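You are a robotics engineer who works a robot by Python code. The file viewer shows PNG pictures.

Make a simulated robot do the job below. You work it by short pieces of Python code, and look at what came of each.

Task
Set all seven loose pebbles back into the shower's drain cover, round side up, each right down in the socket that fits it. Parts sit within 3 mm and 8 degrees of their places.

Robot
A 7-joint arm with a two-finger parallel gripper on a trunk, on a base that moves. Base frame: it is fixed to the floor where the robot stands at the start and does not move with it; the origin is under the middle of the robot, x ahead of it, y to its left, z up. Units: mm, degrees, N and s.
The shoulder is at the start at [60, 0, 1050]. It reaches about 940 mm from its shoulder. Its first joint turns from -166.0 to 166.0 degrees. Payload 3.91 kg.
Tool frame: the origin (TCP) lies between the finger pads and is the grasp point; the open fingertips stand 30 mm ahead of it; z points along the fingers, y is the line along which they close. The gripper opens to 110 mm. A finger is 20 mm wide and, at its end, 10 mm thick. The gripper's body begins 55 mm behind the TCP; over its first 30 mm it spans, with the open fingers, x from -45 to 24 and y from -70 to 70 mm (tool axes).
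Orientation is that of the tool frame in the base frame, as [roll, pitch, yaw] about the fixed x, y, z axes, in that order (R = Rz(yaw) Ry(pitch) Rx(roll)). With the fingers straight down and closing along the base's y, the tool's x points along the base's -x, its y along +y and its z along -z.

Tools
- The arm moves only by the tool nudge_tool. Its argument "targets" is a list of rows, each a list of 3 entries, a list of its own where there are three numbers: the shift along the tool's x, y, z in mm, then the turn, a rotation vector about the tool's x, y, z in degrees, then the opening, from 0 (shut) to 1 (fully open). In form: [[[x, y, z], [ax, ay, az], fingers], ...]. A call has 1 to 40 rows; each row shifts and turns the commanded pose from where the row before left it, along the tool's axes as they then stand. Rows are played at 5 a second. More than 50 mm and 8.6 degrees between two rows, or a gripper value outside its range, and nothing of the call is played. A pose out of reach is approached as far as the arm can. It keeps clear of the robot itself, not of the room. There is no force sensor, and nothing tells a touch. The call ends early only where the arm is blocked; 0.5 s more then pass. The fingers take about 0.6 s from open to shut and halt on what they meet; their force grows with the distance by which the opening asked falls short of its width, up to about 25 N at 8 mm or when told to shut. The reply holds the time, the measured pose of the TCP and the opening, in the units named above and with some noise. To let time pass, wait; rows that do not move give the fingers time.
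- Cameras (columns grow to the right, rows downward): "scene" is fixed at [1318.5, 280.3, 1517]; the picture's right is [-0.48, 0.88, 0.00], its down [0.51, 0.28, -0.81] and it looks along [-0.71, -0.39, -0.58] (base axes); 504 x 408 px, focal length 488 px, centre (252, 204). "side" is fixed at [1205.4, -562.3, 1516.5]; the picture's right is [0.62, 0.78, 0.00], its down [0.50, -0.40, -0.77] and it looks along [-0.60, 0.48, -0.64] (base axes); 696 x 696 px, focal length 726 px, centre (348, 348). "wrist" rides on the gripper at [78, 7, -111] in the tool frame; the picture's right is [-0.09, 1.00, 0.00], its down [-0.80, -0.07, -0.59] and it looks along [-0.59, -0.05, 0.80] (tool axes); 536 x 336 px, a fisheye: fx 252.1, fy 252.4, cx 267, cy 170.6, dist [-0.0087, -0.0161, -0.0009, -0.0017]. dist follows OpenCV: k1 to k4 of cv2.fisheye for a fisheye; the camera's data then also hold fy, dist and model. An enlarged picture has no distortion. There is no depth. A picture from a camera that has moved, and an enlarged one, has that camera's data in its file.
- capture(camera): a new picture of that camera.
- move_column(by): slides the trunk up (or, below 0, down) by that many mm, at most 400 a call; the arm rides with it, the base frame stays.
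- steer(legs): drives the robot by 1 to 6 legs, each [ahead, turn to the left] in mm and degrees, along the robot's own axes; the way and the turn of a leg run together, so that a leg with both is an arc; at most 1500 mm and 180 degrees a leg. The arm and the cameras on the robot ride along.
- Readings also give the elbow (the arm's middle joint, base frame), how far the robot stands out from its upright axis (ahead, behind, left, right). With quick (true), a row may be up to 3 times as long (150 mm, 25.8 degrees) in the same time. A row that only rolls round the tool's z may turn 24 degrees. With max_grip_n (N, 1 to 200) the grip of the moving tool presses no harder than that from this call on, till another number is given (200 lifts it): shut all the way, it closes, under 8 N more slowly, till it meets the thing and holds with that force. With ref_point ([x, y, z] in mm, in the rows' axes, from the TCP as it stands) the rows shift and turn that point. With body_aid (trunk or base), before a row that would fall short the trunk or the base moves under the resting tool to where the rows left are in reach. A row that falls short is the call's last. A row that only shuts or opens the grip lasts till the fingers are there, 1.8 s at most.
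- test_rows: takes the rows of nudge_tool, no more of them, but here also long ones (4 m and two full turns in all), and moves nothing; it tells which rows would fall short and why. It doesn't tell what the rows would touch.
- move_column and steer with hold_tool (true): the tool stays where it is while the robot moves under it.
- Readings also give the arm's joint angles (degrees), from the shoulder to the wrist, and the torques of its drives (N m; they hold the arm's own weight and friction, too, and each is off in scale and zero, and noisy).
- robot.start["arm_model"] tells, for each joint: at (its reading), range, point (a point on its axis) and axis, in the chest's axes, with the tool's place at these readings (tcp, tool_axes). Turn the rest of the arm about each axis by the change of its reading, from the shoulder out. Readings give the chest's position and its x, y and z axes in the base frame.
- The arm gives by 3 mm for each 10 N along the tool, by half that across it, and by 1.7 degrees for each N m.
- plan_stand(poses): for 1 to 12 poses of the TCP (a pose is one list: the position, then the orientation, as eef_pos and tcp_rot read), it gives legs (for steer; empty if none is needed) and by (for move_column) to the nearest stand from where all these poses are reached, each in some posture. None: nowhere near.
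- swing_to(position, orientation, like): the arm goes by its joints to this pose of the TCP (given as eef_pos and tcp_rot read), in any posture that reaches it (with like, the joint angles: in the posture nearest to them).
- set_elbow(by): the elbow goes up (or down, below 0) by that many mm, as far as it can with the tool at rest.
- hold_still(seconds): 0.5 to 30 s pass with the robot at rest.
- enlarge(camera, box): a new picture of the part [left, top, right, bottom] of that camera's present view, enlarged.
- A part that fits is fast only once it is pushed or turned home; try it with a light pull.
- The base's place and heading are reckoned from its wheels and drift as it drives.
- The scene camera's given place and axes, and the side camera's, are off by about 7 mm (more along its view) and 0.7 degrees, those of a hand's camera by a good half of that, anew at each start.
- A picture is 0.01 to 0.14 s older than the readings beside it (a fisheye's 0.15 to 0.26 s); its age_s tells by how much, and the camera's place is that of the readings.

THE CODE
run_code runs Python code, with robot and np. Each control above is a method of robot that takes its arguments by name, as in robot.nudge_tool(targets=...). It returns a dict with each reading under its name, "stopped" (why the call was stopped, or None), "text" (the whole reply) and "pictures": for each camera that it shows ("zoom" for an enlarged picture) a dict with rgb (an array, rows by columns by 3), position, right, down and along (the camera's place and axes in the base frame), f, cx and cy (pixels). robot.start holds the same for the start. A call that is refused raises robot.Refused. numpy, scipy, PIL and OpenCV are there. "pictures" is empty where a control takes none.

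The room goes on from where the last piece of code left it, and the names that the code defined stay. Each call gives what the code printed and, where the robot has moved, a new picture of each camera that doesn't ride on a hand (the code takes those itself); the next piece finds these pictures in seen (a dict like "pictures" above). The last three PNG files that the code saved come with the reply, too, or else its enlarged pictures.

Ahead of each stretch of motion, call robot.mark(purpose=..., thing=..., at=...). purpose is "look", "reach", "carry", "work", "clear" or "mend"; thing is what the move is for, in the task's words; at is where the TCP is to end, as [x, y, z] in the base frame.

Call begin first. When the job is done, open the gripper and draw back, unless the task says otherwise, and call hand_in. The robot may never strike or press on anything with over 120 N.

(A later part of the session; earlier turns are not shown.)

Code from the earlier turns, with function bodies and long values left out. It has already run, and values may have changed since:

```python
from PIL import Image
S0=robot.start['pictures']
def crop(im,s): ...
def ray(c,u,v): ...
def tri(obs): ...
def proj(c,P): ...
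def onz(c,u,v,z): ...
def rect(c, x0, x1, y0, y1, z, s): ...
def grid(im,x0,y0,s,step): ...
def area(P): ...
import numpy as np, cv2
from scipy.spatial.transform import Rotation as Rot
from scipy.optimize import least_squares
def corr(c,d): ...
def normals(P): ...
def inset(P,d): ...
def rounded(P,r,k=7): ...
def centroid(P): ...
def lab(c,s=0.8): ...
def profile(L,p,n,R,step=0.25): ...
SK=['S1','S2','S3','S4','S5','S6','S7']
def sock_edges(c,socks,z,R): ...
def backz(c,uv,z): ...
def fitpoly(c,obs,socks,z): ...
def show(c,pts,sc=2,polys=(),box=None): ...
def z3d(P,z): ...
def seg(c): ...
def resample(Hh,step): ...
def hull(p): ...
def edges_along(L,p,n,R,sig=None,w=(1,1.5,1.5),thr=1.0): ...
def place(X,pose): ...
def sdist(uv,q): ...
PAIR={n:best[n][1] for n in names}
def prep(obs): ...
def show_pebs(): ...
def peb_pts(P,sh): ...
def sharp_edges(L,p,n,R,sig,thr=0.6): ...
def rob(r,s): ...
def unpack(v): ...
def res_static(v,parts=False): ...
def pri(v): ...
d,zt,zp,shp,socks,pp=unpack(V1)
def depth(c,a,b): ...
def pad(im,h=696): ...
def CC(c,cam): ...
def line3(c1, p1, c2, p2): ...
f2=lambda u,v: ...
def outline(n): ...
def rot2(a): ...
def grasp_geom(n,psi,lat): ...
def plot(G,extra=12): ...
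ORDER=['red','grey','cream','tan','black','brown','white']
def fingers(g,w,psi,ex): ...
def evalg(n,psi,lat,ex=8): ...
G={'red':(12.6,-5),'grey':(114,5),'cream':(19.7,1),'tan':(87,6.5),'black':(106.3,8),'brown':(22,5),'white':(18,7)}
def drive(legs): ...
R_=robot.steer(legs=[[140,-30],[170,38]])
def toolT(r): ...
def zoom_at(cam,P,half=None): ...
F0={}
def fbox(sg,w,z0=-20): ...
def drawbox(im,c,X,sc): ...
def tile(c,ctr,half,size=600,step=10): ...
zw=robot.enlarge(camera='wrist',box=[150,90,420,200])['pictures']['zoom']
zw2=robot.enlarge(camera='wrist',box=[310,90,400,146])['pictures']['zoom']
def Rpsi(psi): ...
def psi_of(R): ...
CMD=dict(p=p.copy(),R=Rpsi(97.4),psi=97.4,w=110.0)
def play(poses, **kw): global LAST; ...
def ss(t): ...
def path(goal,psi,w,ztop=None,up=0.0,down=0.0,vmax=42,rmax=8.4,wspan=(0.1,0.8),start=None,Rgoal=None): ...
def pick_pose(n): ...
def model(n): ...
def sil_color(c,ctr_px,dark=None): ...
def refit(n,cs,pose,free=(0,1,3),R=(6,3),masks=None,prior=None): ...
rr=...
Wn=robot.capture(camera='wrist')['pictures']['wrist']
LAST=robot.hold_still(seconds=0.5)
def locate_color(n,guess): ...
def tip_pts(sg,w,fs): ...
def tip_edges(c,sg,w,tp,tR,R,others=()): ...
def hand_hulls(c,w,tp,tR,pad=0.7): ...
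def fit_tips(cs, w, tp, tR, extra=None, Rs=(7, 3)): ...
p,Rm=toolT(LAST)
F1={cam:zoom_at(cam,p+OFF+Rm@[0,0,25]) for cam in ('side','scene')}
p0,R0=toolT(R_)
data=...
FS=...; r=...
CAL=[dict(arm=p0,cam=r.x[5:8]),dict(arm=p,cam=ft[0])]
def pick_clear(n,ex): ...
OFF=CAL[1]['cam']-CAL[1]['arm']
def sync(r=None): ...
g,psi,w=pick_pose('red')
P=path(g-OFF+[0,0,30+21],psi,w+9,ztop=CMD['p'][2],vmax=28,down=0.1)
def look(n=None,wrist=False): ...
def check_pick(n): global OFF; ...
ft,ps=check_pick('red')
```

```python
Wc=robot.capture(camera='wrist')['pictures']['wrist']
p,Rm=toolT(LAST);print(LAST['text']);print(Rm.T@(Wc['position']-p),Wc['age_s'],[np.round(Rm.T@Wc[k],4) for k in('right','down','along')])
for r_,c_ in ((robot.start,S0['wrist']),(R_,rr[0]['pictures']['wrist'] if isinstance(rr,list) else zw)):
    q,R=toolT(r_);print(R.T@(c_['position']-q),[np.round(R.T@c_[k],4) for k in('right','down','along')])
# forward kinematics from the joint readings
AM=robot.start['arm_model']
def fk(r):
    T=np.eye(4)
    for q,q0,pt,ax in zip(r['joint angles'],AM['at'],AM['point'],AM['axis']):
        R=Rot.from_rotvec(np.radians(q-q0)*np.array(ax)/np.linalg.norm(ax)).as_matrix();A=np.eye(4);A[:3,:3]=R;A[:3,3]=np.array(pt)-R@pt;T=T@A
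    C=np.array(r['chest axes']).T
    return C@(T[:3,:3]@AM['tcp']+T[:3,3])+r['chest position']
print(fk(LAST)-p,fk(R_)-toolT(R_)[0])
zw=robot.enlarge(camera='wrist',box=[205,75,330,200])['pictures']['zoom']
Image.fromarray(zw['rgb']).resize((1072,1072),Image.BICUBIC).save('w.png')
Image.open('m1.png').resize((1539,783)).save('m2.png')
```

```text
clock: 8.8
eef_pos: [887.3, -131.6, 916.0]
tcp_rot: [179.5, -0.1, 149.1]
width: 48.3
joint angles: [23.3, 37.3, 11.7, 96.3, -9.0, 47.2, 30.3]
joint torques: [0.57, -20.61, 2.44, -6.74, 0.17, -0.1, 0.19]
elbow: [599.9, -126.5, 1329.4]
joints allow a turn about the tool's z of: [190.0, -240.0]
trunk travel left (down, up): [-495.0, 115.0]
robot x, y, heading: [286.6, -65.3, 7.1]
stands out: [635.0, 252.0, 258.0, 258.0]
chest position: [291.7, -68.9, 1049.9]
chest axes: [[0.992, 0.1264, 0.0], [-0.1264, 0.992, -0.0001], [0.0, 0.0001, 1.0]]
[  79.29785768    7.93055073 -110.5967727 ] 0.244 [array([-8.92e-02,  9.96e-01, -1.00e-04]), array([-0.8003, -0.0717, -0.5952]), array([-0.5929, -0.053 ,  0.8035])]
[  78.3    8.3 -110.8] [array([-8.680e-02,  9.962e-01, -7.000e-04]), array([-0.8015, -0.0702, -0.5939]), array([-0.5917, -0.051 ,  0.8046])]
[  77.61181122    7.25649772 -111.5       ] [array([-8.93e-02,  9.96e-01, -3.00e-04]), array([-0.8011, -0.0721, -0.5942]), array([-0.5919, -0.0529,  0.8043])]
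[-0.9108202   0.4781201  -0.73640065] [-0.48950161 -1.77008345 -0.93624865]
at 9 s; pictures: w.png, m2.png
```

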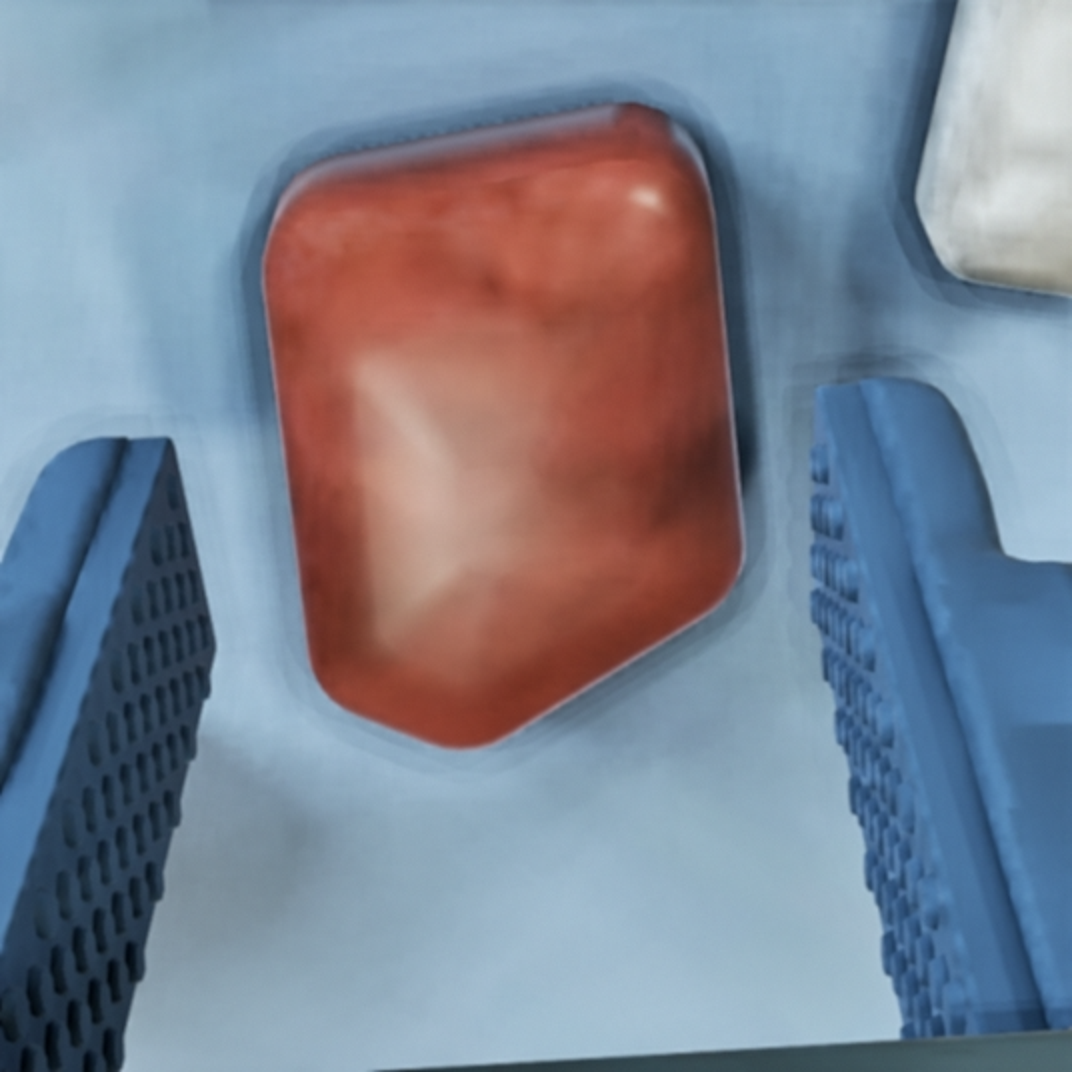

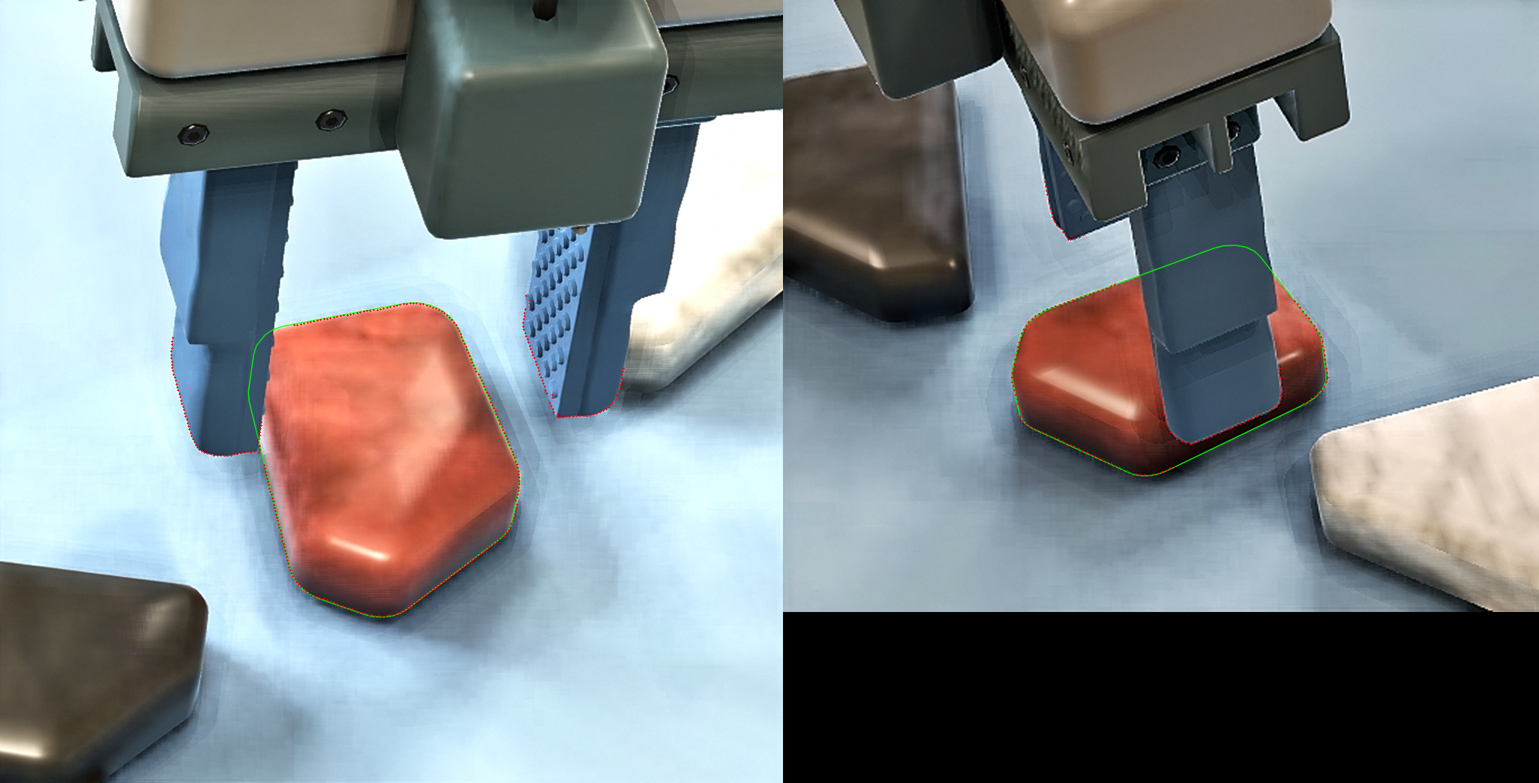

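```python
OFF=ft[0]-toolT(LAST)[0]
CMD['p']=ft[0]-OFF
CMD['R']=Rot.from_rotvec(np.radians([0.3,-0.1,-0.1])).as_matrix()@CMD['R']
g,psi,w=pick_pose('red')
goal=g-OFF+[0,0,30+6]
p0_=CMD['p'].copy();w0=CMD['w']
P=[(p0_+(goal-p0_)*s,Rpsi(psi),w0) for s in (0.4,0.85,1,1)]+[(goal,Rpsi(psi),0)]
play(P,max_grip_n=12)
def inhand(n,guess,free=(0,1,2,3,4,5),R=(7,3),extra=None,wr=None):
    global OFF
    p,Rm=toolT(LAST);w=LAST['width']
    cs=[CC(zoom_at(cam,np.array(guess[:3])+[0,0,10]),cam) for cam in('side','scene')]
    hp=[hull(proj(c,place(model(n),guess))) for c in cs]
    ft=fit_tips(cs,w,p+OFF,Rm,extra=hp)
    masks=[hand_hulls(c,w,ft[0],Rm,1.0) for c in cs]
    ps,S,e=refit(n,cs,guess,free=free,R=R,masks=masks)
    print(n,'pose',ps.round(2),e,'| tips offset',(ft[0]-p).round(2),round(ft[1],2),ft[3],'tip above pebble bottom',round(ft[0][2]-30-ps[2],2))
    ims=[]
    for c,s,sc in zip(cs,S,(1.4,2)):
        ims.append(pad(show(c,np.vstack([s]+[q for c2,sg,q in ft[2] if c2 is c]),sc,[hull(proj(c,place(model(n),ps)))]),975))
    Image.fromarray(np.hstack(ims)).save('m1.png')
    return ps,ft,cs
ps,ft,cs=inhand('red',list(pp['red'])+[0,0])
print(ps[:4]-pp['red'])
```

```text
rows 5 stopped None t 10.8 pos [888.2, -128.9, 899.7] meas-cmd [ 0.6  2.4 -1. ] rot err [0.05 0.09 0.05] w 38.7 q [22.6, 38.9, 11.1, 96.3, -9.7, 45.7, 30.7] chest [291.7, -69.0, 1049.9]
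red pose [ 8.9324e+02 -1.3201e+02  8.5929e+02  2.2677e+02  2.6000e-01 -8.7000e-01] [(109, 0.05), (88, 0.07)] | tips offset [ 5.75 -1.33 -6.33] 0.36 0.14 tip above pebble bottom 4.08
[ 0.21818315  0.31655521 -0.01012879  0.12570464]
at 11 s; pictures: scene, side, m1.png
```

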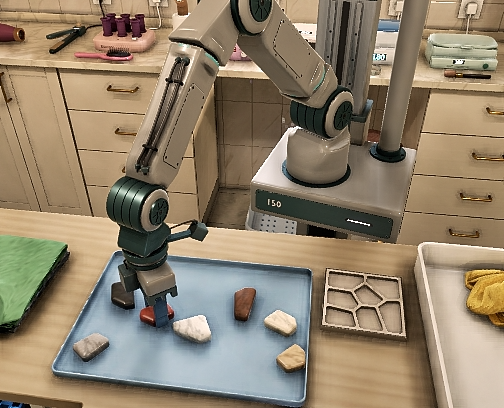

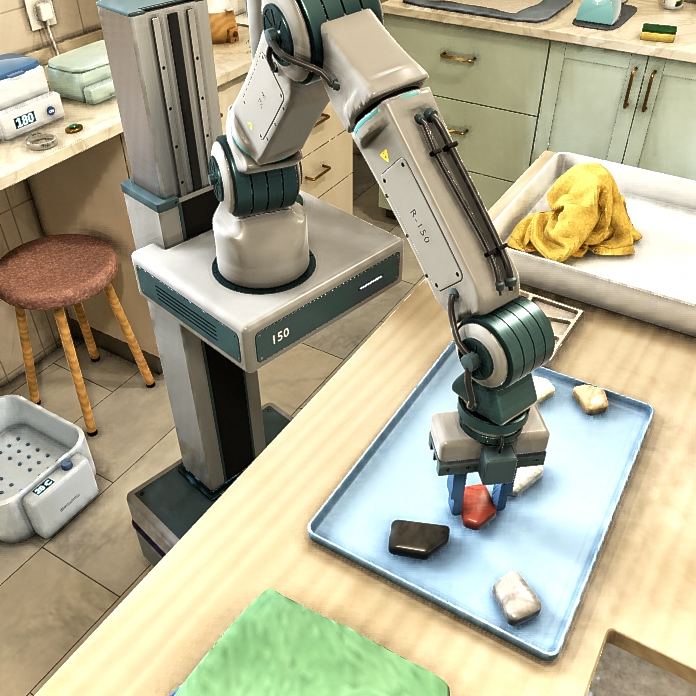

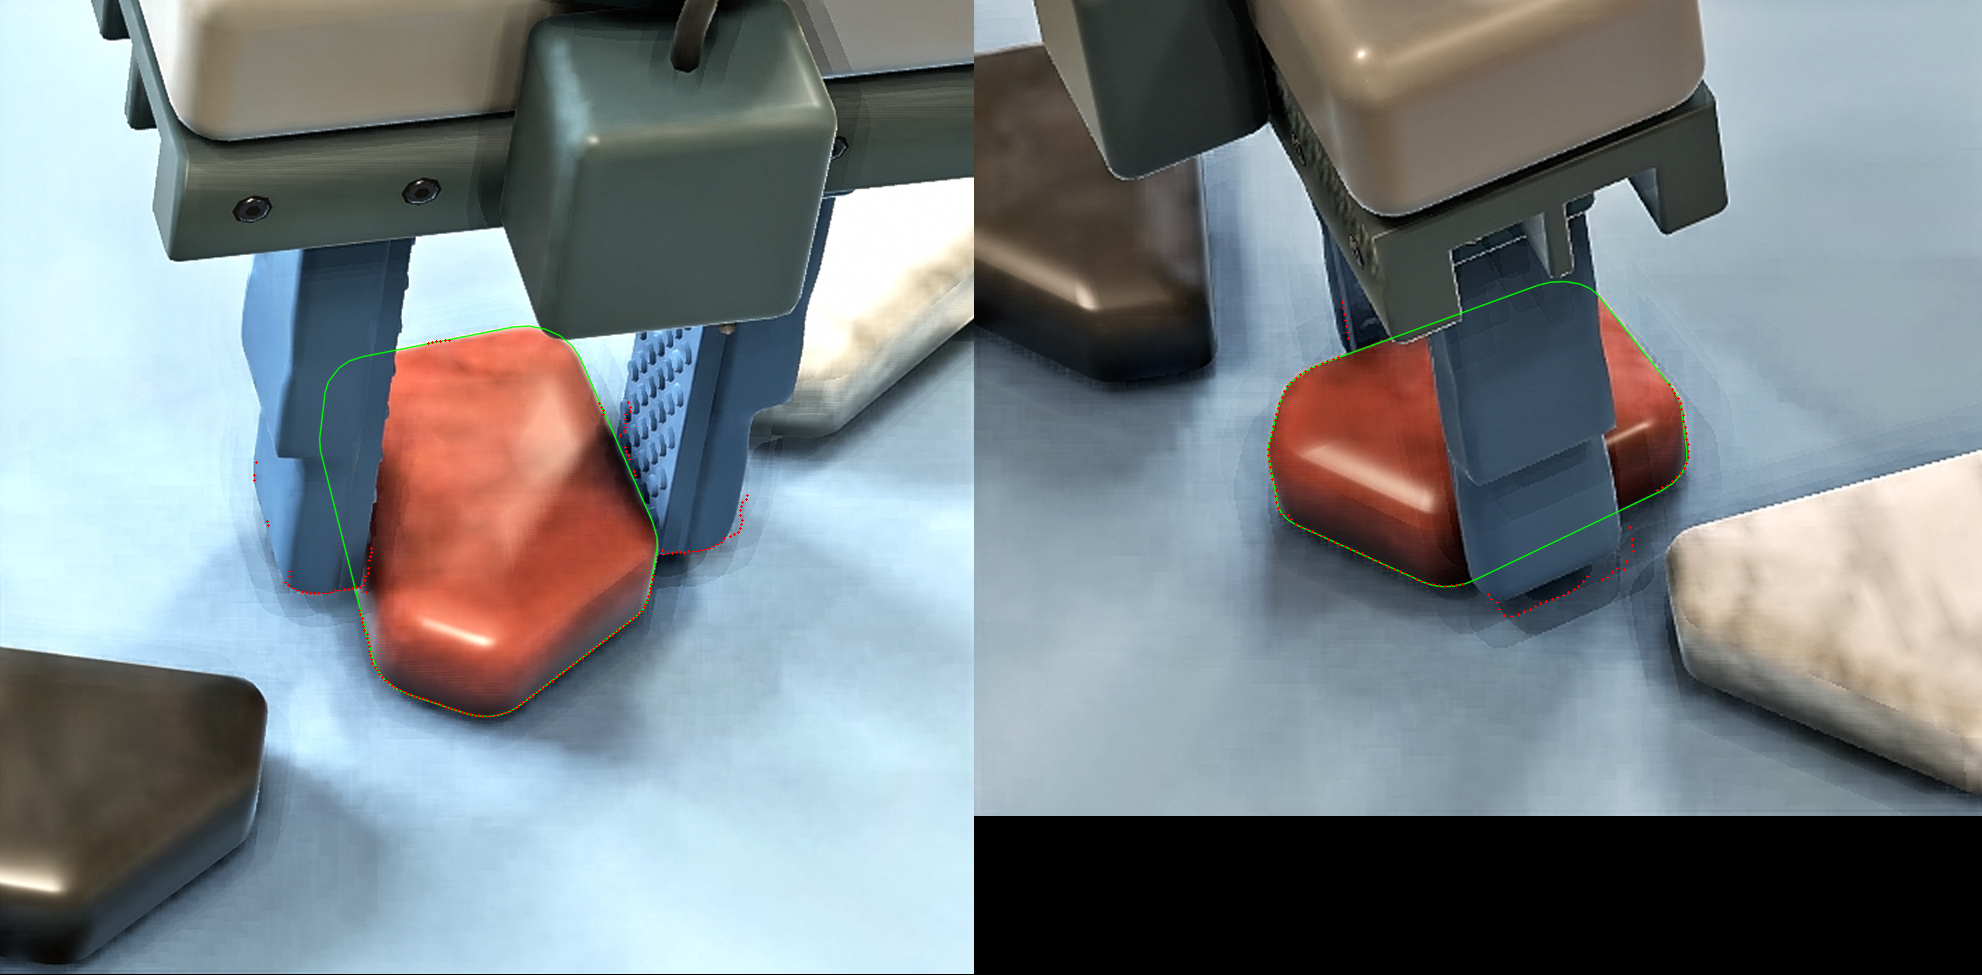

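```python
np.set_printoptions(suppress=True,precision=3,linewidth=160)
Wg=robot.capture(camera='wrist')['pictures']['wrist'];zg=robot.enlarge(camera='wrist',box=[205,75,330,200])['pictures']['zoom']
def axes(c):
    M=np.array([c['right'],c['down'],c['along']]).T;U,_,Vt=np.linalg.svd(M);return U@Vt
pairs=[(robot.start,S0['wrist']),(R_,rr[0]['pictures']['wrist'] if isinstance(rr,list) else None),(LAST,Wg)]
MP=np.array([78.3,7.5,-111.0]);MR=np.array([[-0.088,0.9961,-0.0004],[-0.8011,-0.0711,-0.5943],[-0.592,-0.052,0.8042]]).T
U,_,Vt=np.linalg.svd(MR);MR=U@Vt
def wpose(c):
    R=axes(c)@MR.T;return c['position']-R@MP,R
for c in (Wn,Wc,Wg):
    q,R=wpose(c);print(q.round(2),Rot.from_matrix(R).as_euler('xyz',degrees=True).round(2))
print(LAST['eef_pos'],LAST['tcp_rot'],fk(LAST))
def toolcam(z,dm=np.zeros(6)):
    c=dict(z);c['position']=MP.copy();c['right'],c['down'],c['along']=MR.T;c['wrist']=True
    return corr(c,dm)
c=toolcam(zw);c2=toolcam(zg)
Image.fromarray(np.hstack([show(c,[],1.8,[hull(proj(c,tip_pts(sg,48.3,FS))) for sg in(1,-1)]),show(c2,[],1.8,[hull(proj(c2,tip_pts(sg,38.7,FS))) for sg in(1,-1)])])).save('w.png')
```

```text
[ 792.53 -142.51  927.72] [-179.96    0.08  146.6 ]
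[ 886.7  -130.89  915.69] [179.53  -0.03 149.03]
[ 888.67 -130.48  900.24] [179.93   0.11 149.34]
[888.2, -128.9, 899.7] [-180.0, -0.1, 149.3] [ 887.932 -130.724  899.757]
at 11 s; pictures: w.png
```

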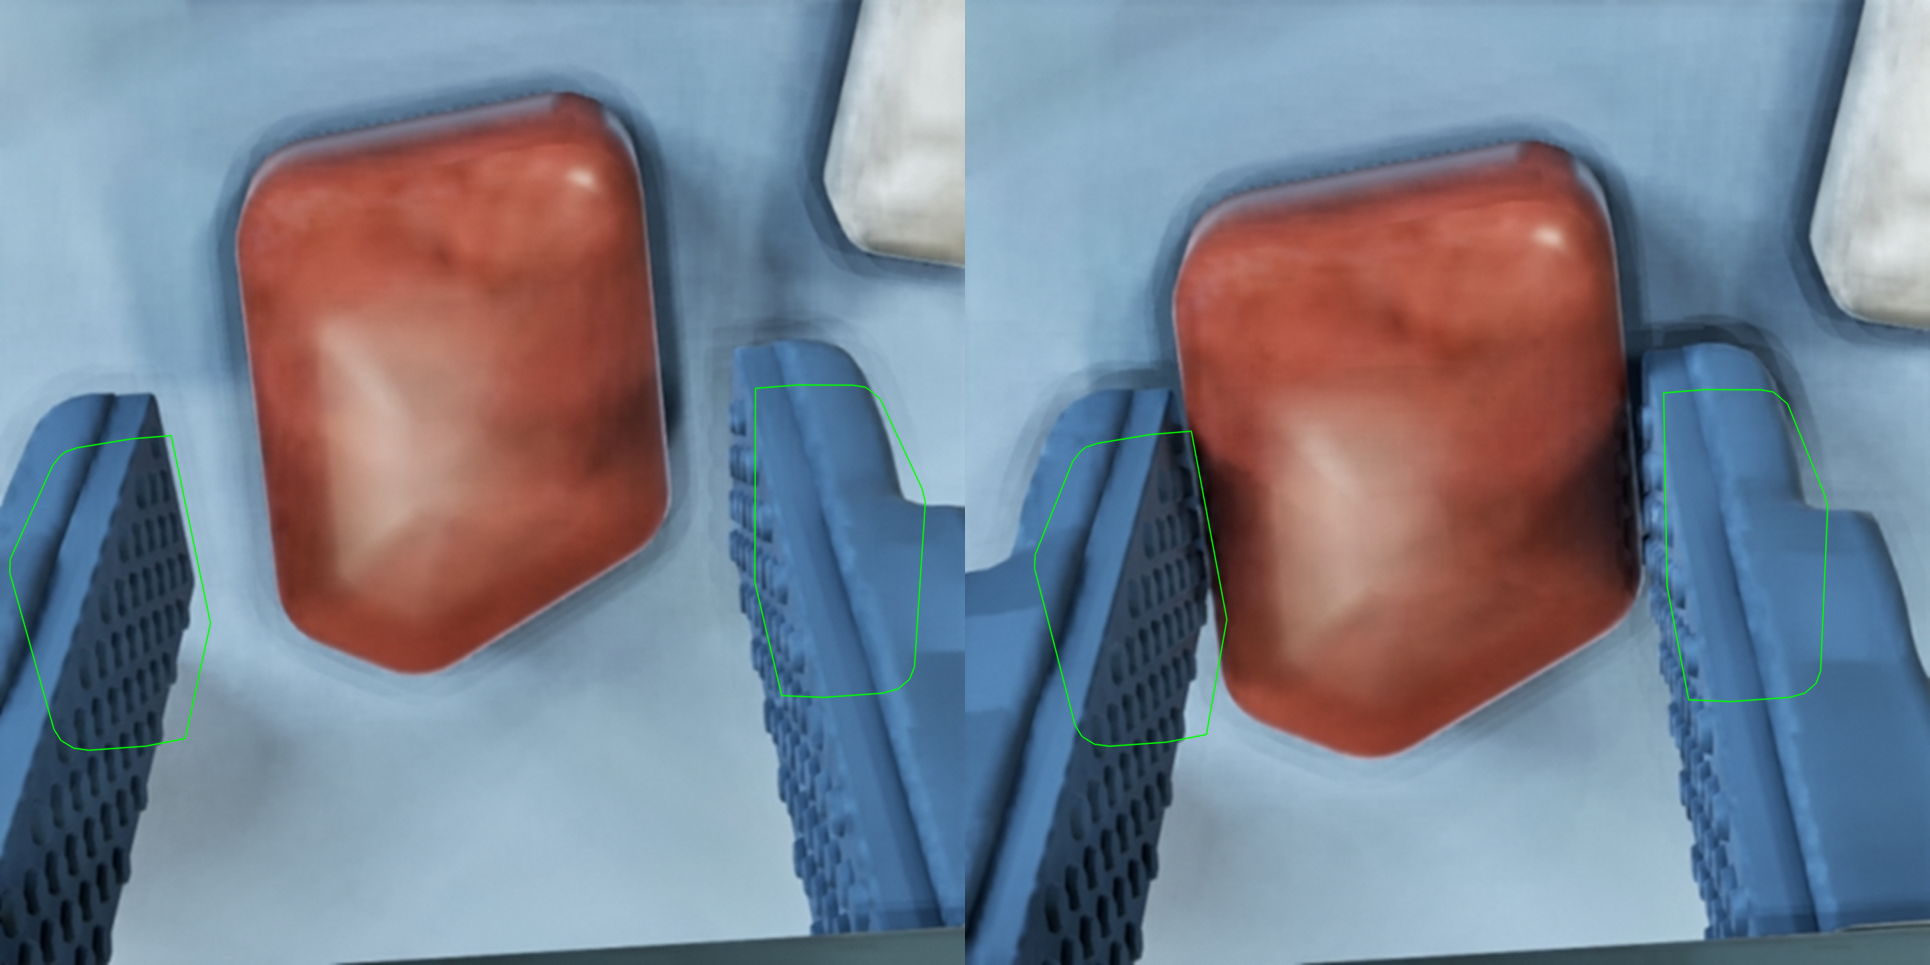

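```python
obsW=[(zw,48.3,-1,1,(153/1.8,394/1.8)),(zw,48.3,-1,-1,(194/1.8,582/1.8)),(zw,48.3,1,1,(735/1.8,348/1.8)),(zg,38.7,-1,1,(206/1.8,389/1.8)),(zg,38.7,1,1,(677/1.8,352/1.8)),(zw2,109.9,1,1,(213.5,268)),(zw2,109.9,1,-1,(196,400))]
def fW(v):return np.r_[np.concatenate([proj(toolcam(z,v),[sx*FS[0],sg*(w/2+FS[1]),30])-uv for z,w,sg,sx,uv in obsW])/1.0,v[:3]/4,v[3:]/0.3]
r=least_squares(fW,np.zeros(6));DM=r.x;print(DM,r.fun.round(1))
def wcam(z,tp,tR,dm=None):
    c=toolcam(z,DM if dm is None else dm);c['position']=tp+tR@c['position']
    for k in('right','down','along'):c[k]=tR@c[k]
    return c
def hand_from_pebble(n,z,Wp,w,ps,guess):
    # hand's place in the cameras' frame, from the wrist picture of a pebble whose pose is known
    q,R=wpose(Wp);c=wcam(z,guess,R);ps2,S,e=refit(n,[c],ps,free=(0,1,2,3),R=(7,3,2),masks=[hand_hulls(c,w,guess,R,0.3)])
    return guess-(ps2[:3]-np.array(ps[:3])),ps2,S,e,c
ims=[]
for z,Wp,w,pz in ((zw,Wc,48.3,pp['red']),(zg,Wg,38.7,ps[:4])):
    q,R=wpose(Wp);h,ps2,S,e,c=hand_from_pebble('red',z,Wp,w,pz,q+[6.3,-1.2,-4.5]);print('hand',h,'offset',h-q,'dyaw',ps2[3]-pz[3],e,'tip height',h[2]-30-zp)
    ims.append(show(c,S[0],1.8,[hull(proj(c,place(model('red'),ps2)))]+[hull(proj(toolcam(z,DM),tip_pts(sg,w,FS))) for sg in(1,-1)]))
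Image.fromarray(np.hstack(ims)).save('w.png')
q,R=wpose(Wg)
for zoff in (-3.5,-4.5,-5.5):
    f_=fit_tips(cs,38.7,q+[6,-1.2,zoff],R,extra=[hull(proj(c,place(model('red'),ps))) for c in cs],Rs=(2,2));print(f_[0]-q,f_[1],f_[3])
```

```text
[-2.158  1.994 -1.818  0.237 -0.318 -0.001] [-0.3 -0.1 -0.5  0.8  0.5 -0.6  0.8  0.2  1.2 -0.3 -0.8 -1.6 -0.5  1.9 -0.5  0.5 -0.5  0.8 -1.1 -0. ]
hand [ 892.384 -131.877  912.136] offset [ 5.687 -0.982 -3.558] dyaw -0.1975378998357371 [(310, 0.05)] tip height 22.839412483717865
hand [ 894.232 -131.775  895.727] offset [ 5.559 -1.3   -4.511] dyaw -0.10643352005448037 [(239, 0.04)] tip height 6.430458281506503
[ 5.924 -1.065 -4.384] 0.029864811502313113 0.13
[ 5.852 -1.405 -4.695] 0.25588615730901815 0.09
[ 5.855 -1.424 -4.803] 0.20296466765909585 0.09
at 11 s; pictures: w.png
```

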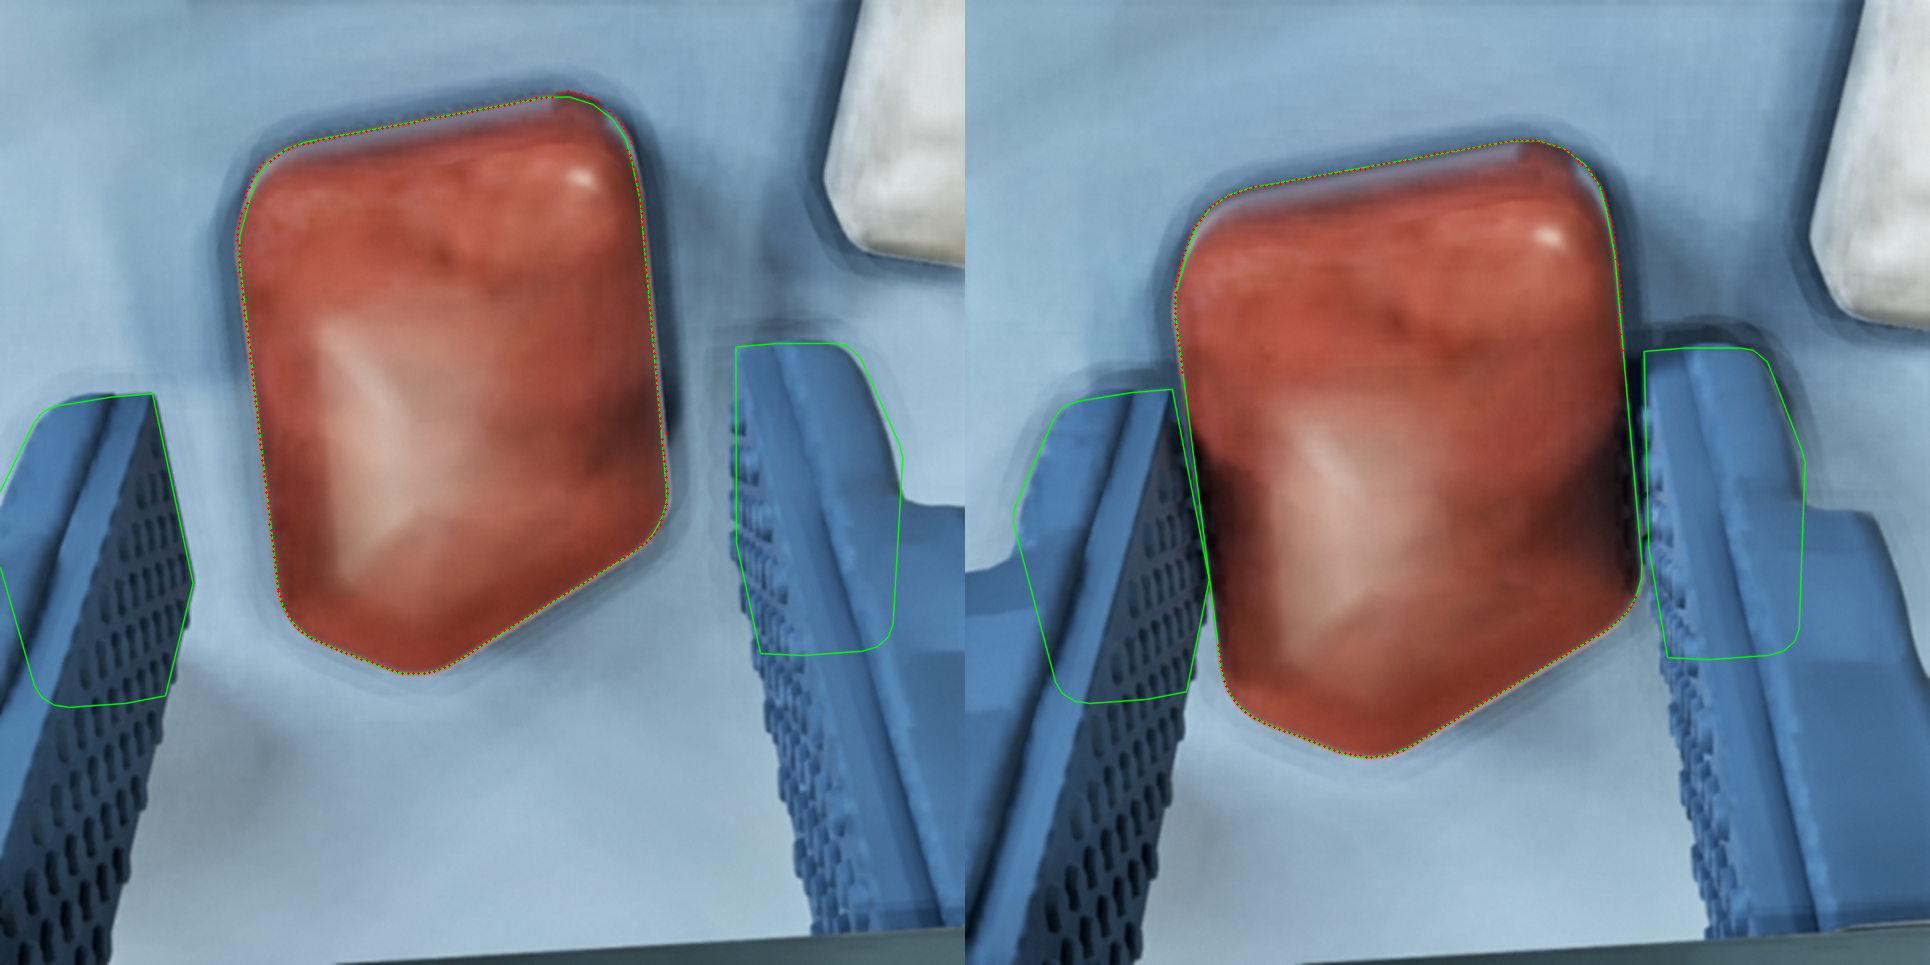

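```python
def wread():
    Wp=robot.capture(camera='wrist')['pictures']['wrist'];q,R=wpose(Wp);return q,R,Wp
def transit(goal,psi,w,ztop,nup=2,ndown=1,vmax=40,rmax=13,wspan=(0.15,0.8),rest=1,Rgoal=None,nz=(4,4)):
    p0,psi0,w0,R0=CMD['p'],CMD['psi'],CMD['w'],CMD['R'];goal=np.array(goal,float)
    T0=Rot.from_matrix(R0@Rpsi(psi0).T).as_rotvec();T1=np.zeros(3) if Rgoal is None else Rot.from_matrix(Rgoal@Rpsi(psi).T).as_rotvec()
    for N in range(max(nz[0]+nz[1]-1,nup+ndown+2),40):
        P=[]
        for i in range(N+1):
            u=np.clip((i-nup)/(N-nup-ndown),0,1);s=0.3*u+0.7*ss(u);q=p0+(goal-p0)*s
            q[2]=p0[2]+(ztop-p0[2])*ss(i/nz[0])+(goal[2]-ztop)*ss((i-(N-nz[1]))/nz[1])
            P.append((q,Rot.from_rotvec(T0+(T1-T0)*s).as_matrix()@Rpsi(psi0+(psi-psi0)*s),w0+(w-w0)*np.clip((u-wspan[0])/(wspan[1]-wspan[0]),0,1)))
        if all(np.linalg.norm(P[i+1][0]-P[i][0])<=vmax and np.degrees(Rot.from_matrix(P[i][1].T@P[i+1][1]).magnitude())<=rmax for i in range(N)):return P[1:]+[P[-1]]*rest
def go(*a,**k):
    try:return play(transit(*a,**k))
    except robot.Refused as e:
        print('refused:',e);k['rmax']=8.4;return play(transit(*a,**k))
def hand_goal(n,ps,hand,h):
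    # hand's place (cameras' frame) and turn that put the pebble's base h above the cover's top
    da=-((ps[3]+180)%360-180);c=centroid(socks[PAIR[n]])
    return np.r_[c+rot2(da)@(hand[:2]-ps[:2]),zt+h+hand[2]-ps[2]],da
q,R,Wp=wread();OFF=np.array([5.7,-1.3,-4.6]);hand=q+OFF
CMD['p']=q.copy()
hg,da=hand_goal('red',ps,hand,5.5);print(hg,da,CMD['psi']+da)
GR=dict(ps=ps.copy(),hand=hand.copy(),R=R.copy())
robot.mark(purpose='carry',thing='red pebble',at=(hg-OFF-[0,0,11]).round().tolist())
go(hg-OFF,CMD['psi']+da,0,CMD['p'][2]+42,nup=2,ndown=2)
def expected(q,R):
    dR=R@GR['R'].T;pos=q+OFF+dR@(GR['ps'][:3]-GR['hand'])
    yaw=GR['ps'][3]+psi_of(R)-psi_of(GR['R'])
    return np.r_[pos,(yaw+180)%360-180,0,0]
q,R,Wp=wread();print('wrist pose',q,q-CMD['p'],np.degrees(Rot.from_matrix(R@CMD['R'].T).as_rotvec()));ex=expected(q,R);print(ex,centroid(socks['S4']),zt)
cs=[CC(zoom_at(cam,ex[:3]+[0,0,8]),cam) for cam in('side','scene')]
zh=robot.enlarge(camera='wrist',box=[195,65,340,200])['pictures']['zoom'];cw=wcam(zh,q+OFF,R)
def overlay(n,cs,ps,S=None,fn='m1.png'):
    ims=[]
    for i,c in enumerate(cs):
        sc=980/c['rgb'].shape[1]
        im=show(c,[] if S is None else S[i],sc,[hull(proj(c,place(model(n),ps))),proj(c,z3d(rounded(socks[PAIR[n]],5)[0],zt))])
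        ims.append(pad(im,980)[:980,:980])
    Image.fromarray(np.hstack(ims[:2])).save(fn)
    if len(ims)>2:Image.fromarray(ims[2]).save('w.png')
overlay('red',cs+[cw],ex)
```

```text
[710.532 136.386 910.547] 133.22535668556623 192.47429535537137
refused: row 5 steps farther than a row can; nothing moved
rows 27 stopped None t 16.3 pos [703.8, 138.1, 913.8] meas-cmd [-1.   0.4 -1.3] rot err [-0.1  -0.02  0.03] w 38.7 q [15.2, 28.8, 44.8, 124.2, -32.5, 39.2, -43.2] chest [291.8, -68.8, 1049.6]
wrist pose [703.597 139.802 914.661] [-1.235  2.116 -0.486] [-0.027 -0.016  0.105]
[710.317 137.764 873.713   0.018   0.      0.   ] [711.485 135.721] 868.6962764334958
at 16 s; pictures: scene, side, m1.png, w.png
```

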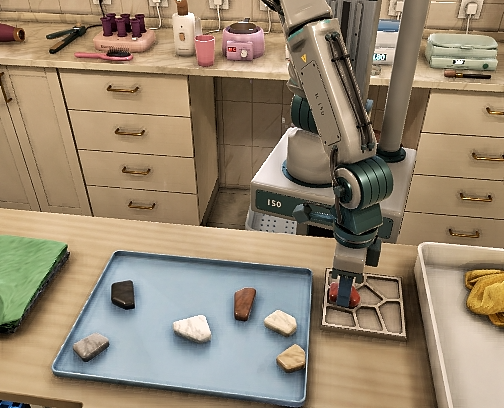

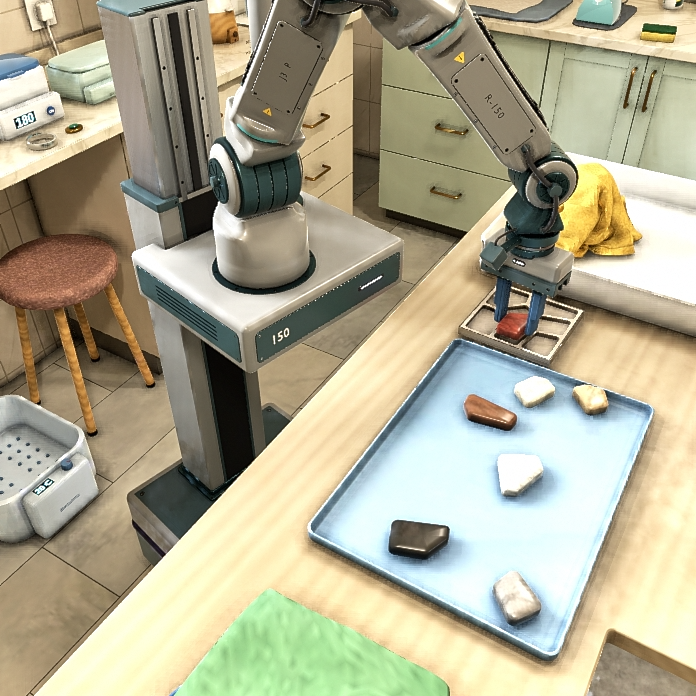

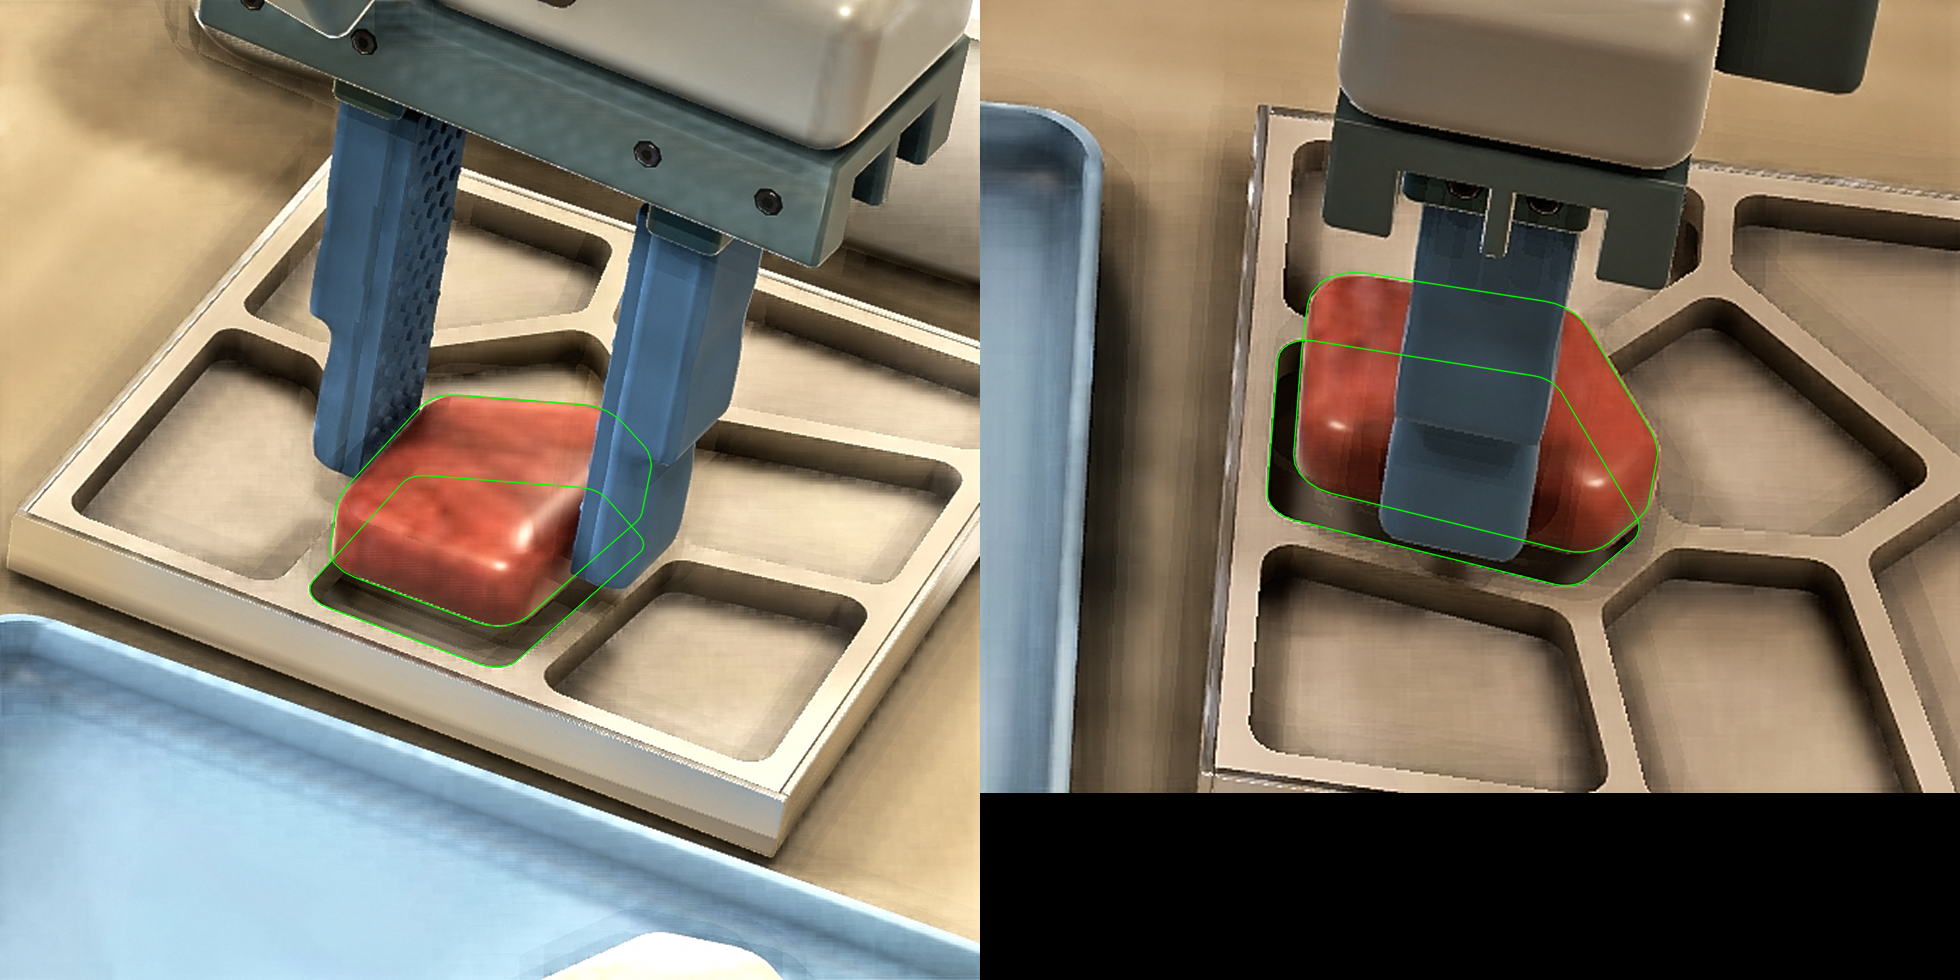

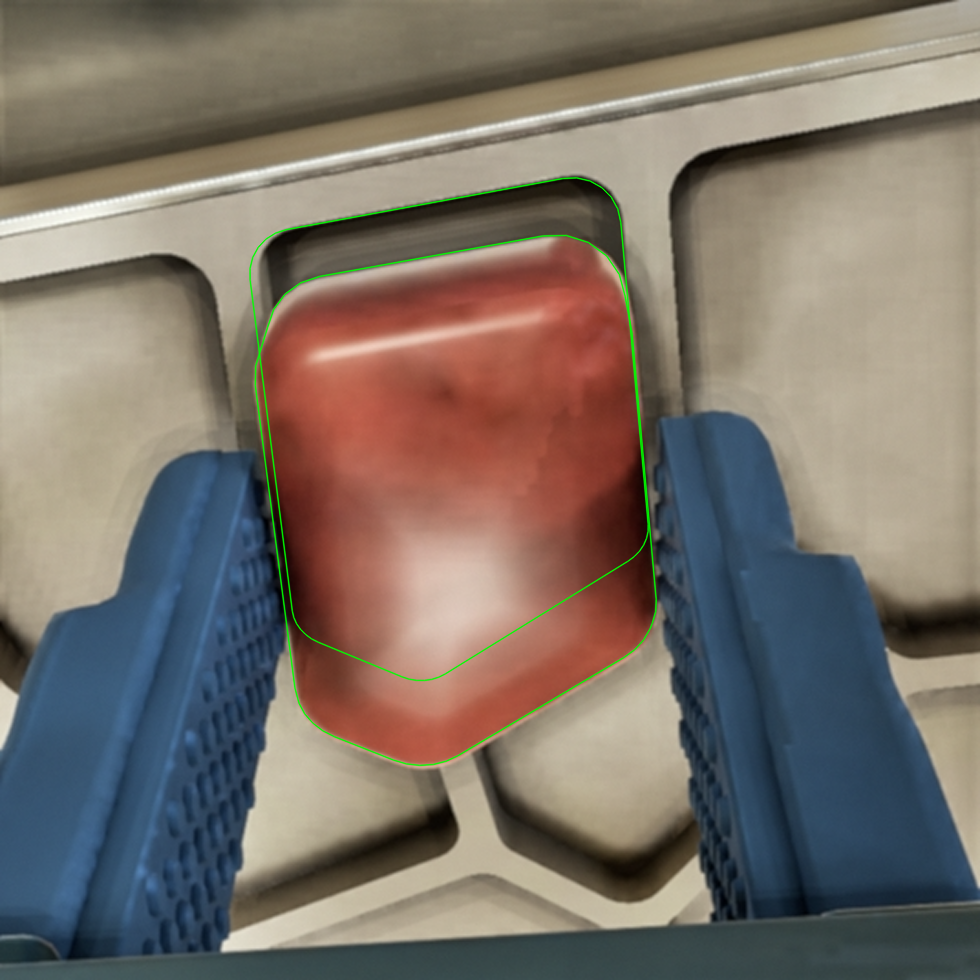

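```python
SEATED={}
def cover_edges(c,occ,R):
    L=lab(c,0.8);P3=[];Q=[];Nn=[]
    for k in SK:
        P=socks[k];N=normals(P)
        for i in range(len(P)):
            a,b=P[i],P[(i+1)%len(P)];l=np.linalg.norm(b-a);s=np.arange(5,l-4.9,1.0)/l
            X=z3d(a+(b-a)*s[:,None],zt)
            if ((X-c['position'])@c['along']).min()<20:continue
            p_=proj(c,X);t=p_[-1]-p_[0];t/=np.linalg.norm(t);n=np.array([t[1],-t[0]])
            if n@(proj(c,X[0]+np.r_[N[i],0])-p_[0])<0:n=-n
            H_,W_=L.shape[:2];ok=(p_.min(1)>R+2)&(p_[:,0]<W_-R-2)&(p_[:,1]<H_-R-2)
            for Hh in occ:ok&=sdist(Hh,p_)>R+1
            if not ok.any():continue
            p_,X=p_[ok],X[ok];tt,pr=profile(L,p_,np.tile(n,(len(p_),1)),R);g=np.gradient(pr[...,0],axis=1)*4;j=g.argmax(1)
            ok=(g[np.arange(len(j)),j]>1.2)&(j>0)&(j<len(tt)-1)
            P3+=list(X[ok]);Q+=list((p_+n*tt[j][:,None])[ok]);Nn+=[n]*int(ok.sum())
    return np.array(P3),np.array(Q),np.array(Nn)
def occluders(c,w,hand,R,extra=()):
    occ=hand_hulls(c,w,hand,R,0.7)+[hull(proj(c,place(model(o),ps_))) for o,ps_ in list(SEATED.items())+list(extra)]
    if 'wrist' in c:occ.append(hull(proj(c,np.array([[x,y,z] for x in(-20,22) for y in(-70,70) for z in(-56,-66)])@R.T+hand)))
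    return occ
def wrist_by_cover(z,hand,R,w,extra):
    v=np.zeros(4)
    def cam(v):return wcam(z,hand+v[:3],Rot.from_rotvec([0,0,np.radians(v[3])]).as_matrix()@R)
    for Rr in (7,3):
        c=cam(v);P3,Q,Nn=cover_edges(c,occluders(c,w,hand+v[:3],R,[(o,np.r_[np.array(p_[:3])+v[:3],p_[3:]]) for o,p_ in extra]),Rr)
        r=least_squares(lambda v:np.r_[np.sum((proj(cam(v),P3)-Q)*Nn,1)*160/z['f'],v/[10,10,10,2]],v,loss='soft_l1',f_scale=0.1);v=r.x
    return v,cam(v),len(P3),round(float(np.median(np.abs(r.fun))),2)
def cover_shift(cs,w,hand,R,extra):
    out=[]
    for c in cs:
        P3,Q,Nn=cover_edges(c,occluders(c,w,hand,R,extra),4)
        r=least_squares(lambda v:np.sum((proj(c,P3+[v[0],v[1],0])-Q)*Nn,1)*950/c['f'],[0,0],loss='soft_l1',f_scale=0.1);out.append(r.x.round(2))
    return out
def margins(n,ps):
    O=place(z3d(outline(n),0.6),ps)[:,:2];P=socks[PAIR[n]];N=normals(P)
    return np.array([-((O-P[i])@N[i]).max() for i in range(len(P))]).round(2)
def measure(n,free=(0,1,2,3,4,5)):
    global OFF
    q,R,Wp=wread();w=LAST['width'];ex=expected(q,R);hand=q+OFF
    cs=[CC(zoom_at(cam,ex[:3]+[0,0,8]),cam) for cam in('side','scene')]
    zh=robot.enlarge(camera='wrist',box=[185,55,350,205])['pictures']['zoom']
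    v,cw,npt,e=wrist_by_cover(zh,hand,R,w,[(n,ex)]);hand=hand+v[:3]
    print('cmd err',(q-CMD['p']).round(2),np.degrees(Rot.from_matrix(R@CMD['R'].T).as_rotvec()).round(2),'| hand by cover',v.round(2),npt,e,'| cover shift',cover_shift(cs,w,hand,R,[(n,ex)]))
    ex2=ex.copy();ex2[:3]+=v[:3];allc=cs+[cw]
    masks=[hand_hulls(c,w,hand,R,0.6)+[hull(proj(c,place(model(o),p_))) for o,p_ in SEATED.items() if np.linalg.norm(c['position'][:2]-p_[:2])<np.linalg.norm(c['position'][:2]-ex[:2])] for c in allc]
    ps,S,e=refit(n,allc,ex2,free=free,R=(5,3,2),masks=masks)
    tgt=np.r_[centroid(socks[PAIR[n]]),zt]
    print('expected',(ex2[:3]-tgt).round(2),ex2[3].round(2),'| fitted',(ps[:3]-tgt).round(2),ps[3:].round(2),e,'\nmargins',margins(n,ps),'tips above cover',round((hand+R@[0,0,30])[2]-zt,2),'w',w)
    overlay(n,allc,ps,S)
    return ps,hand,q,R
ps,hand,q,R=measure('red')
```

```text
cmd err [-1.24  2.12 -0.49] [-0.03 -0.02  0.11] | hand by cover [ 0.6  -0.98  4.   -0.06] 298 0.07 | cover shift [array([0.04, 0.03]), array([-0.01,  0.01])]
expected [-0.57  1.07  9.02] 0.02 | fitted [-0.83  1.41  8.37] [-0.36  0.51 -0.18] [(64, 0.2), (44, 0.16), (166, 0.06)] 
margins [ 1.47 -0.09 -0.62  0.47  2.54] tips above cover 15.37 w 38.7
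at 16 s; pictures: m1.png, w.png
```

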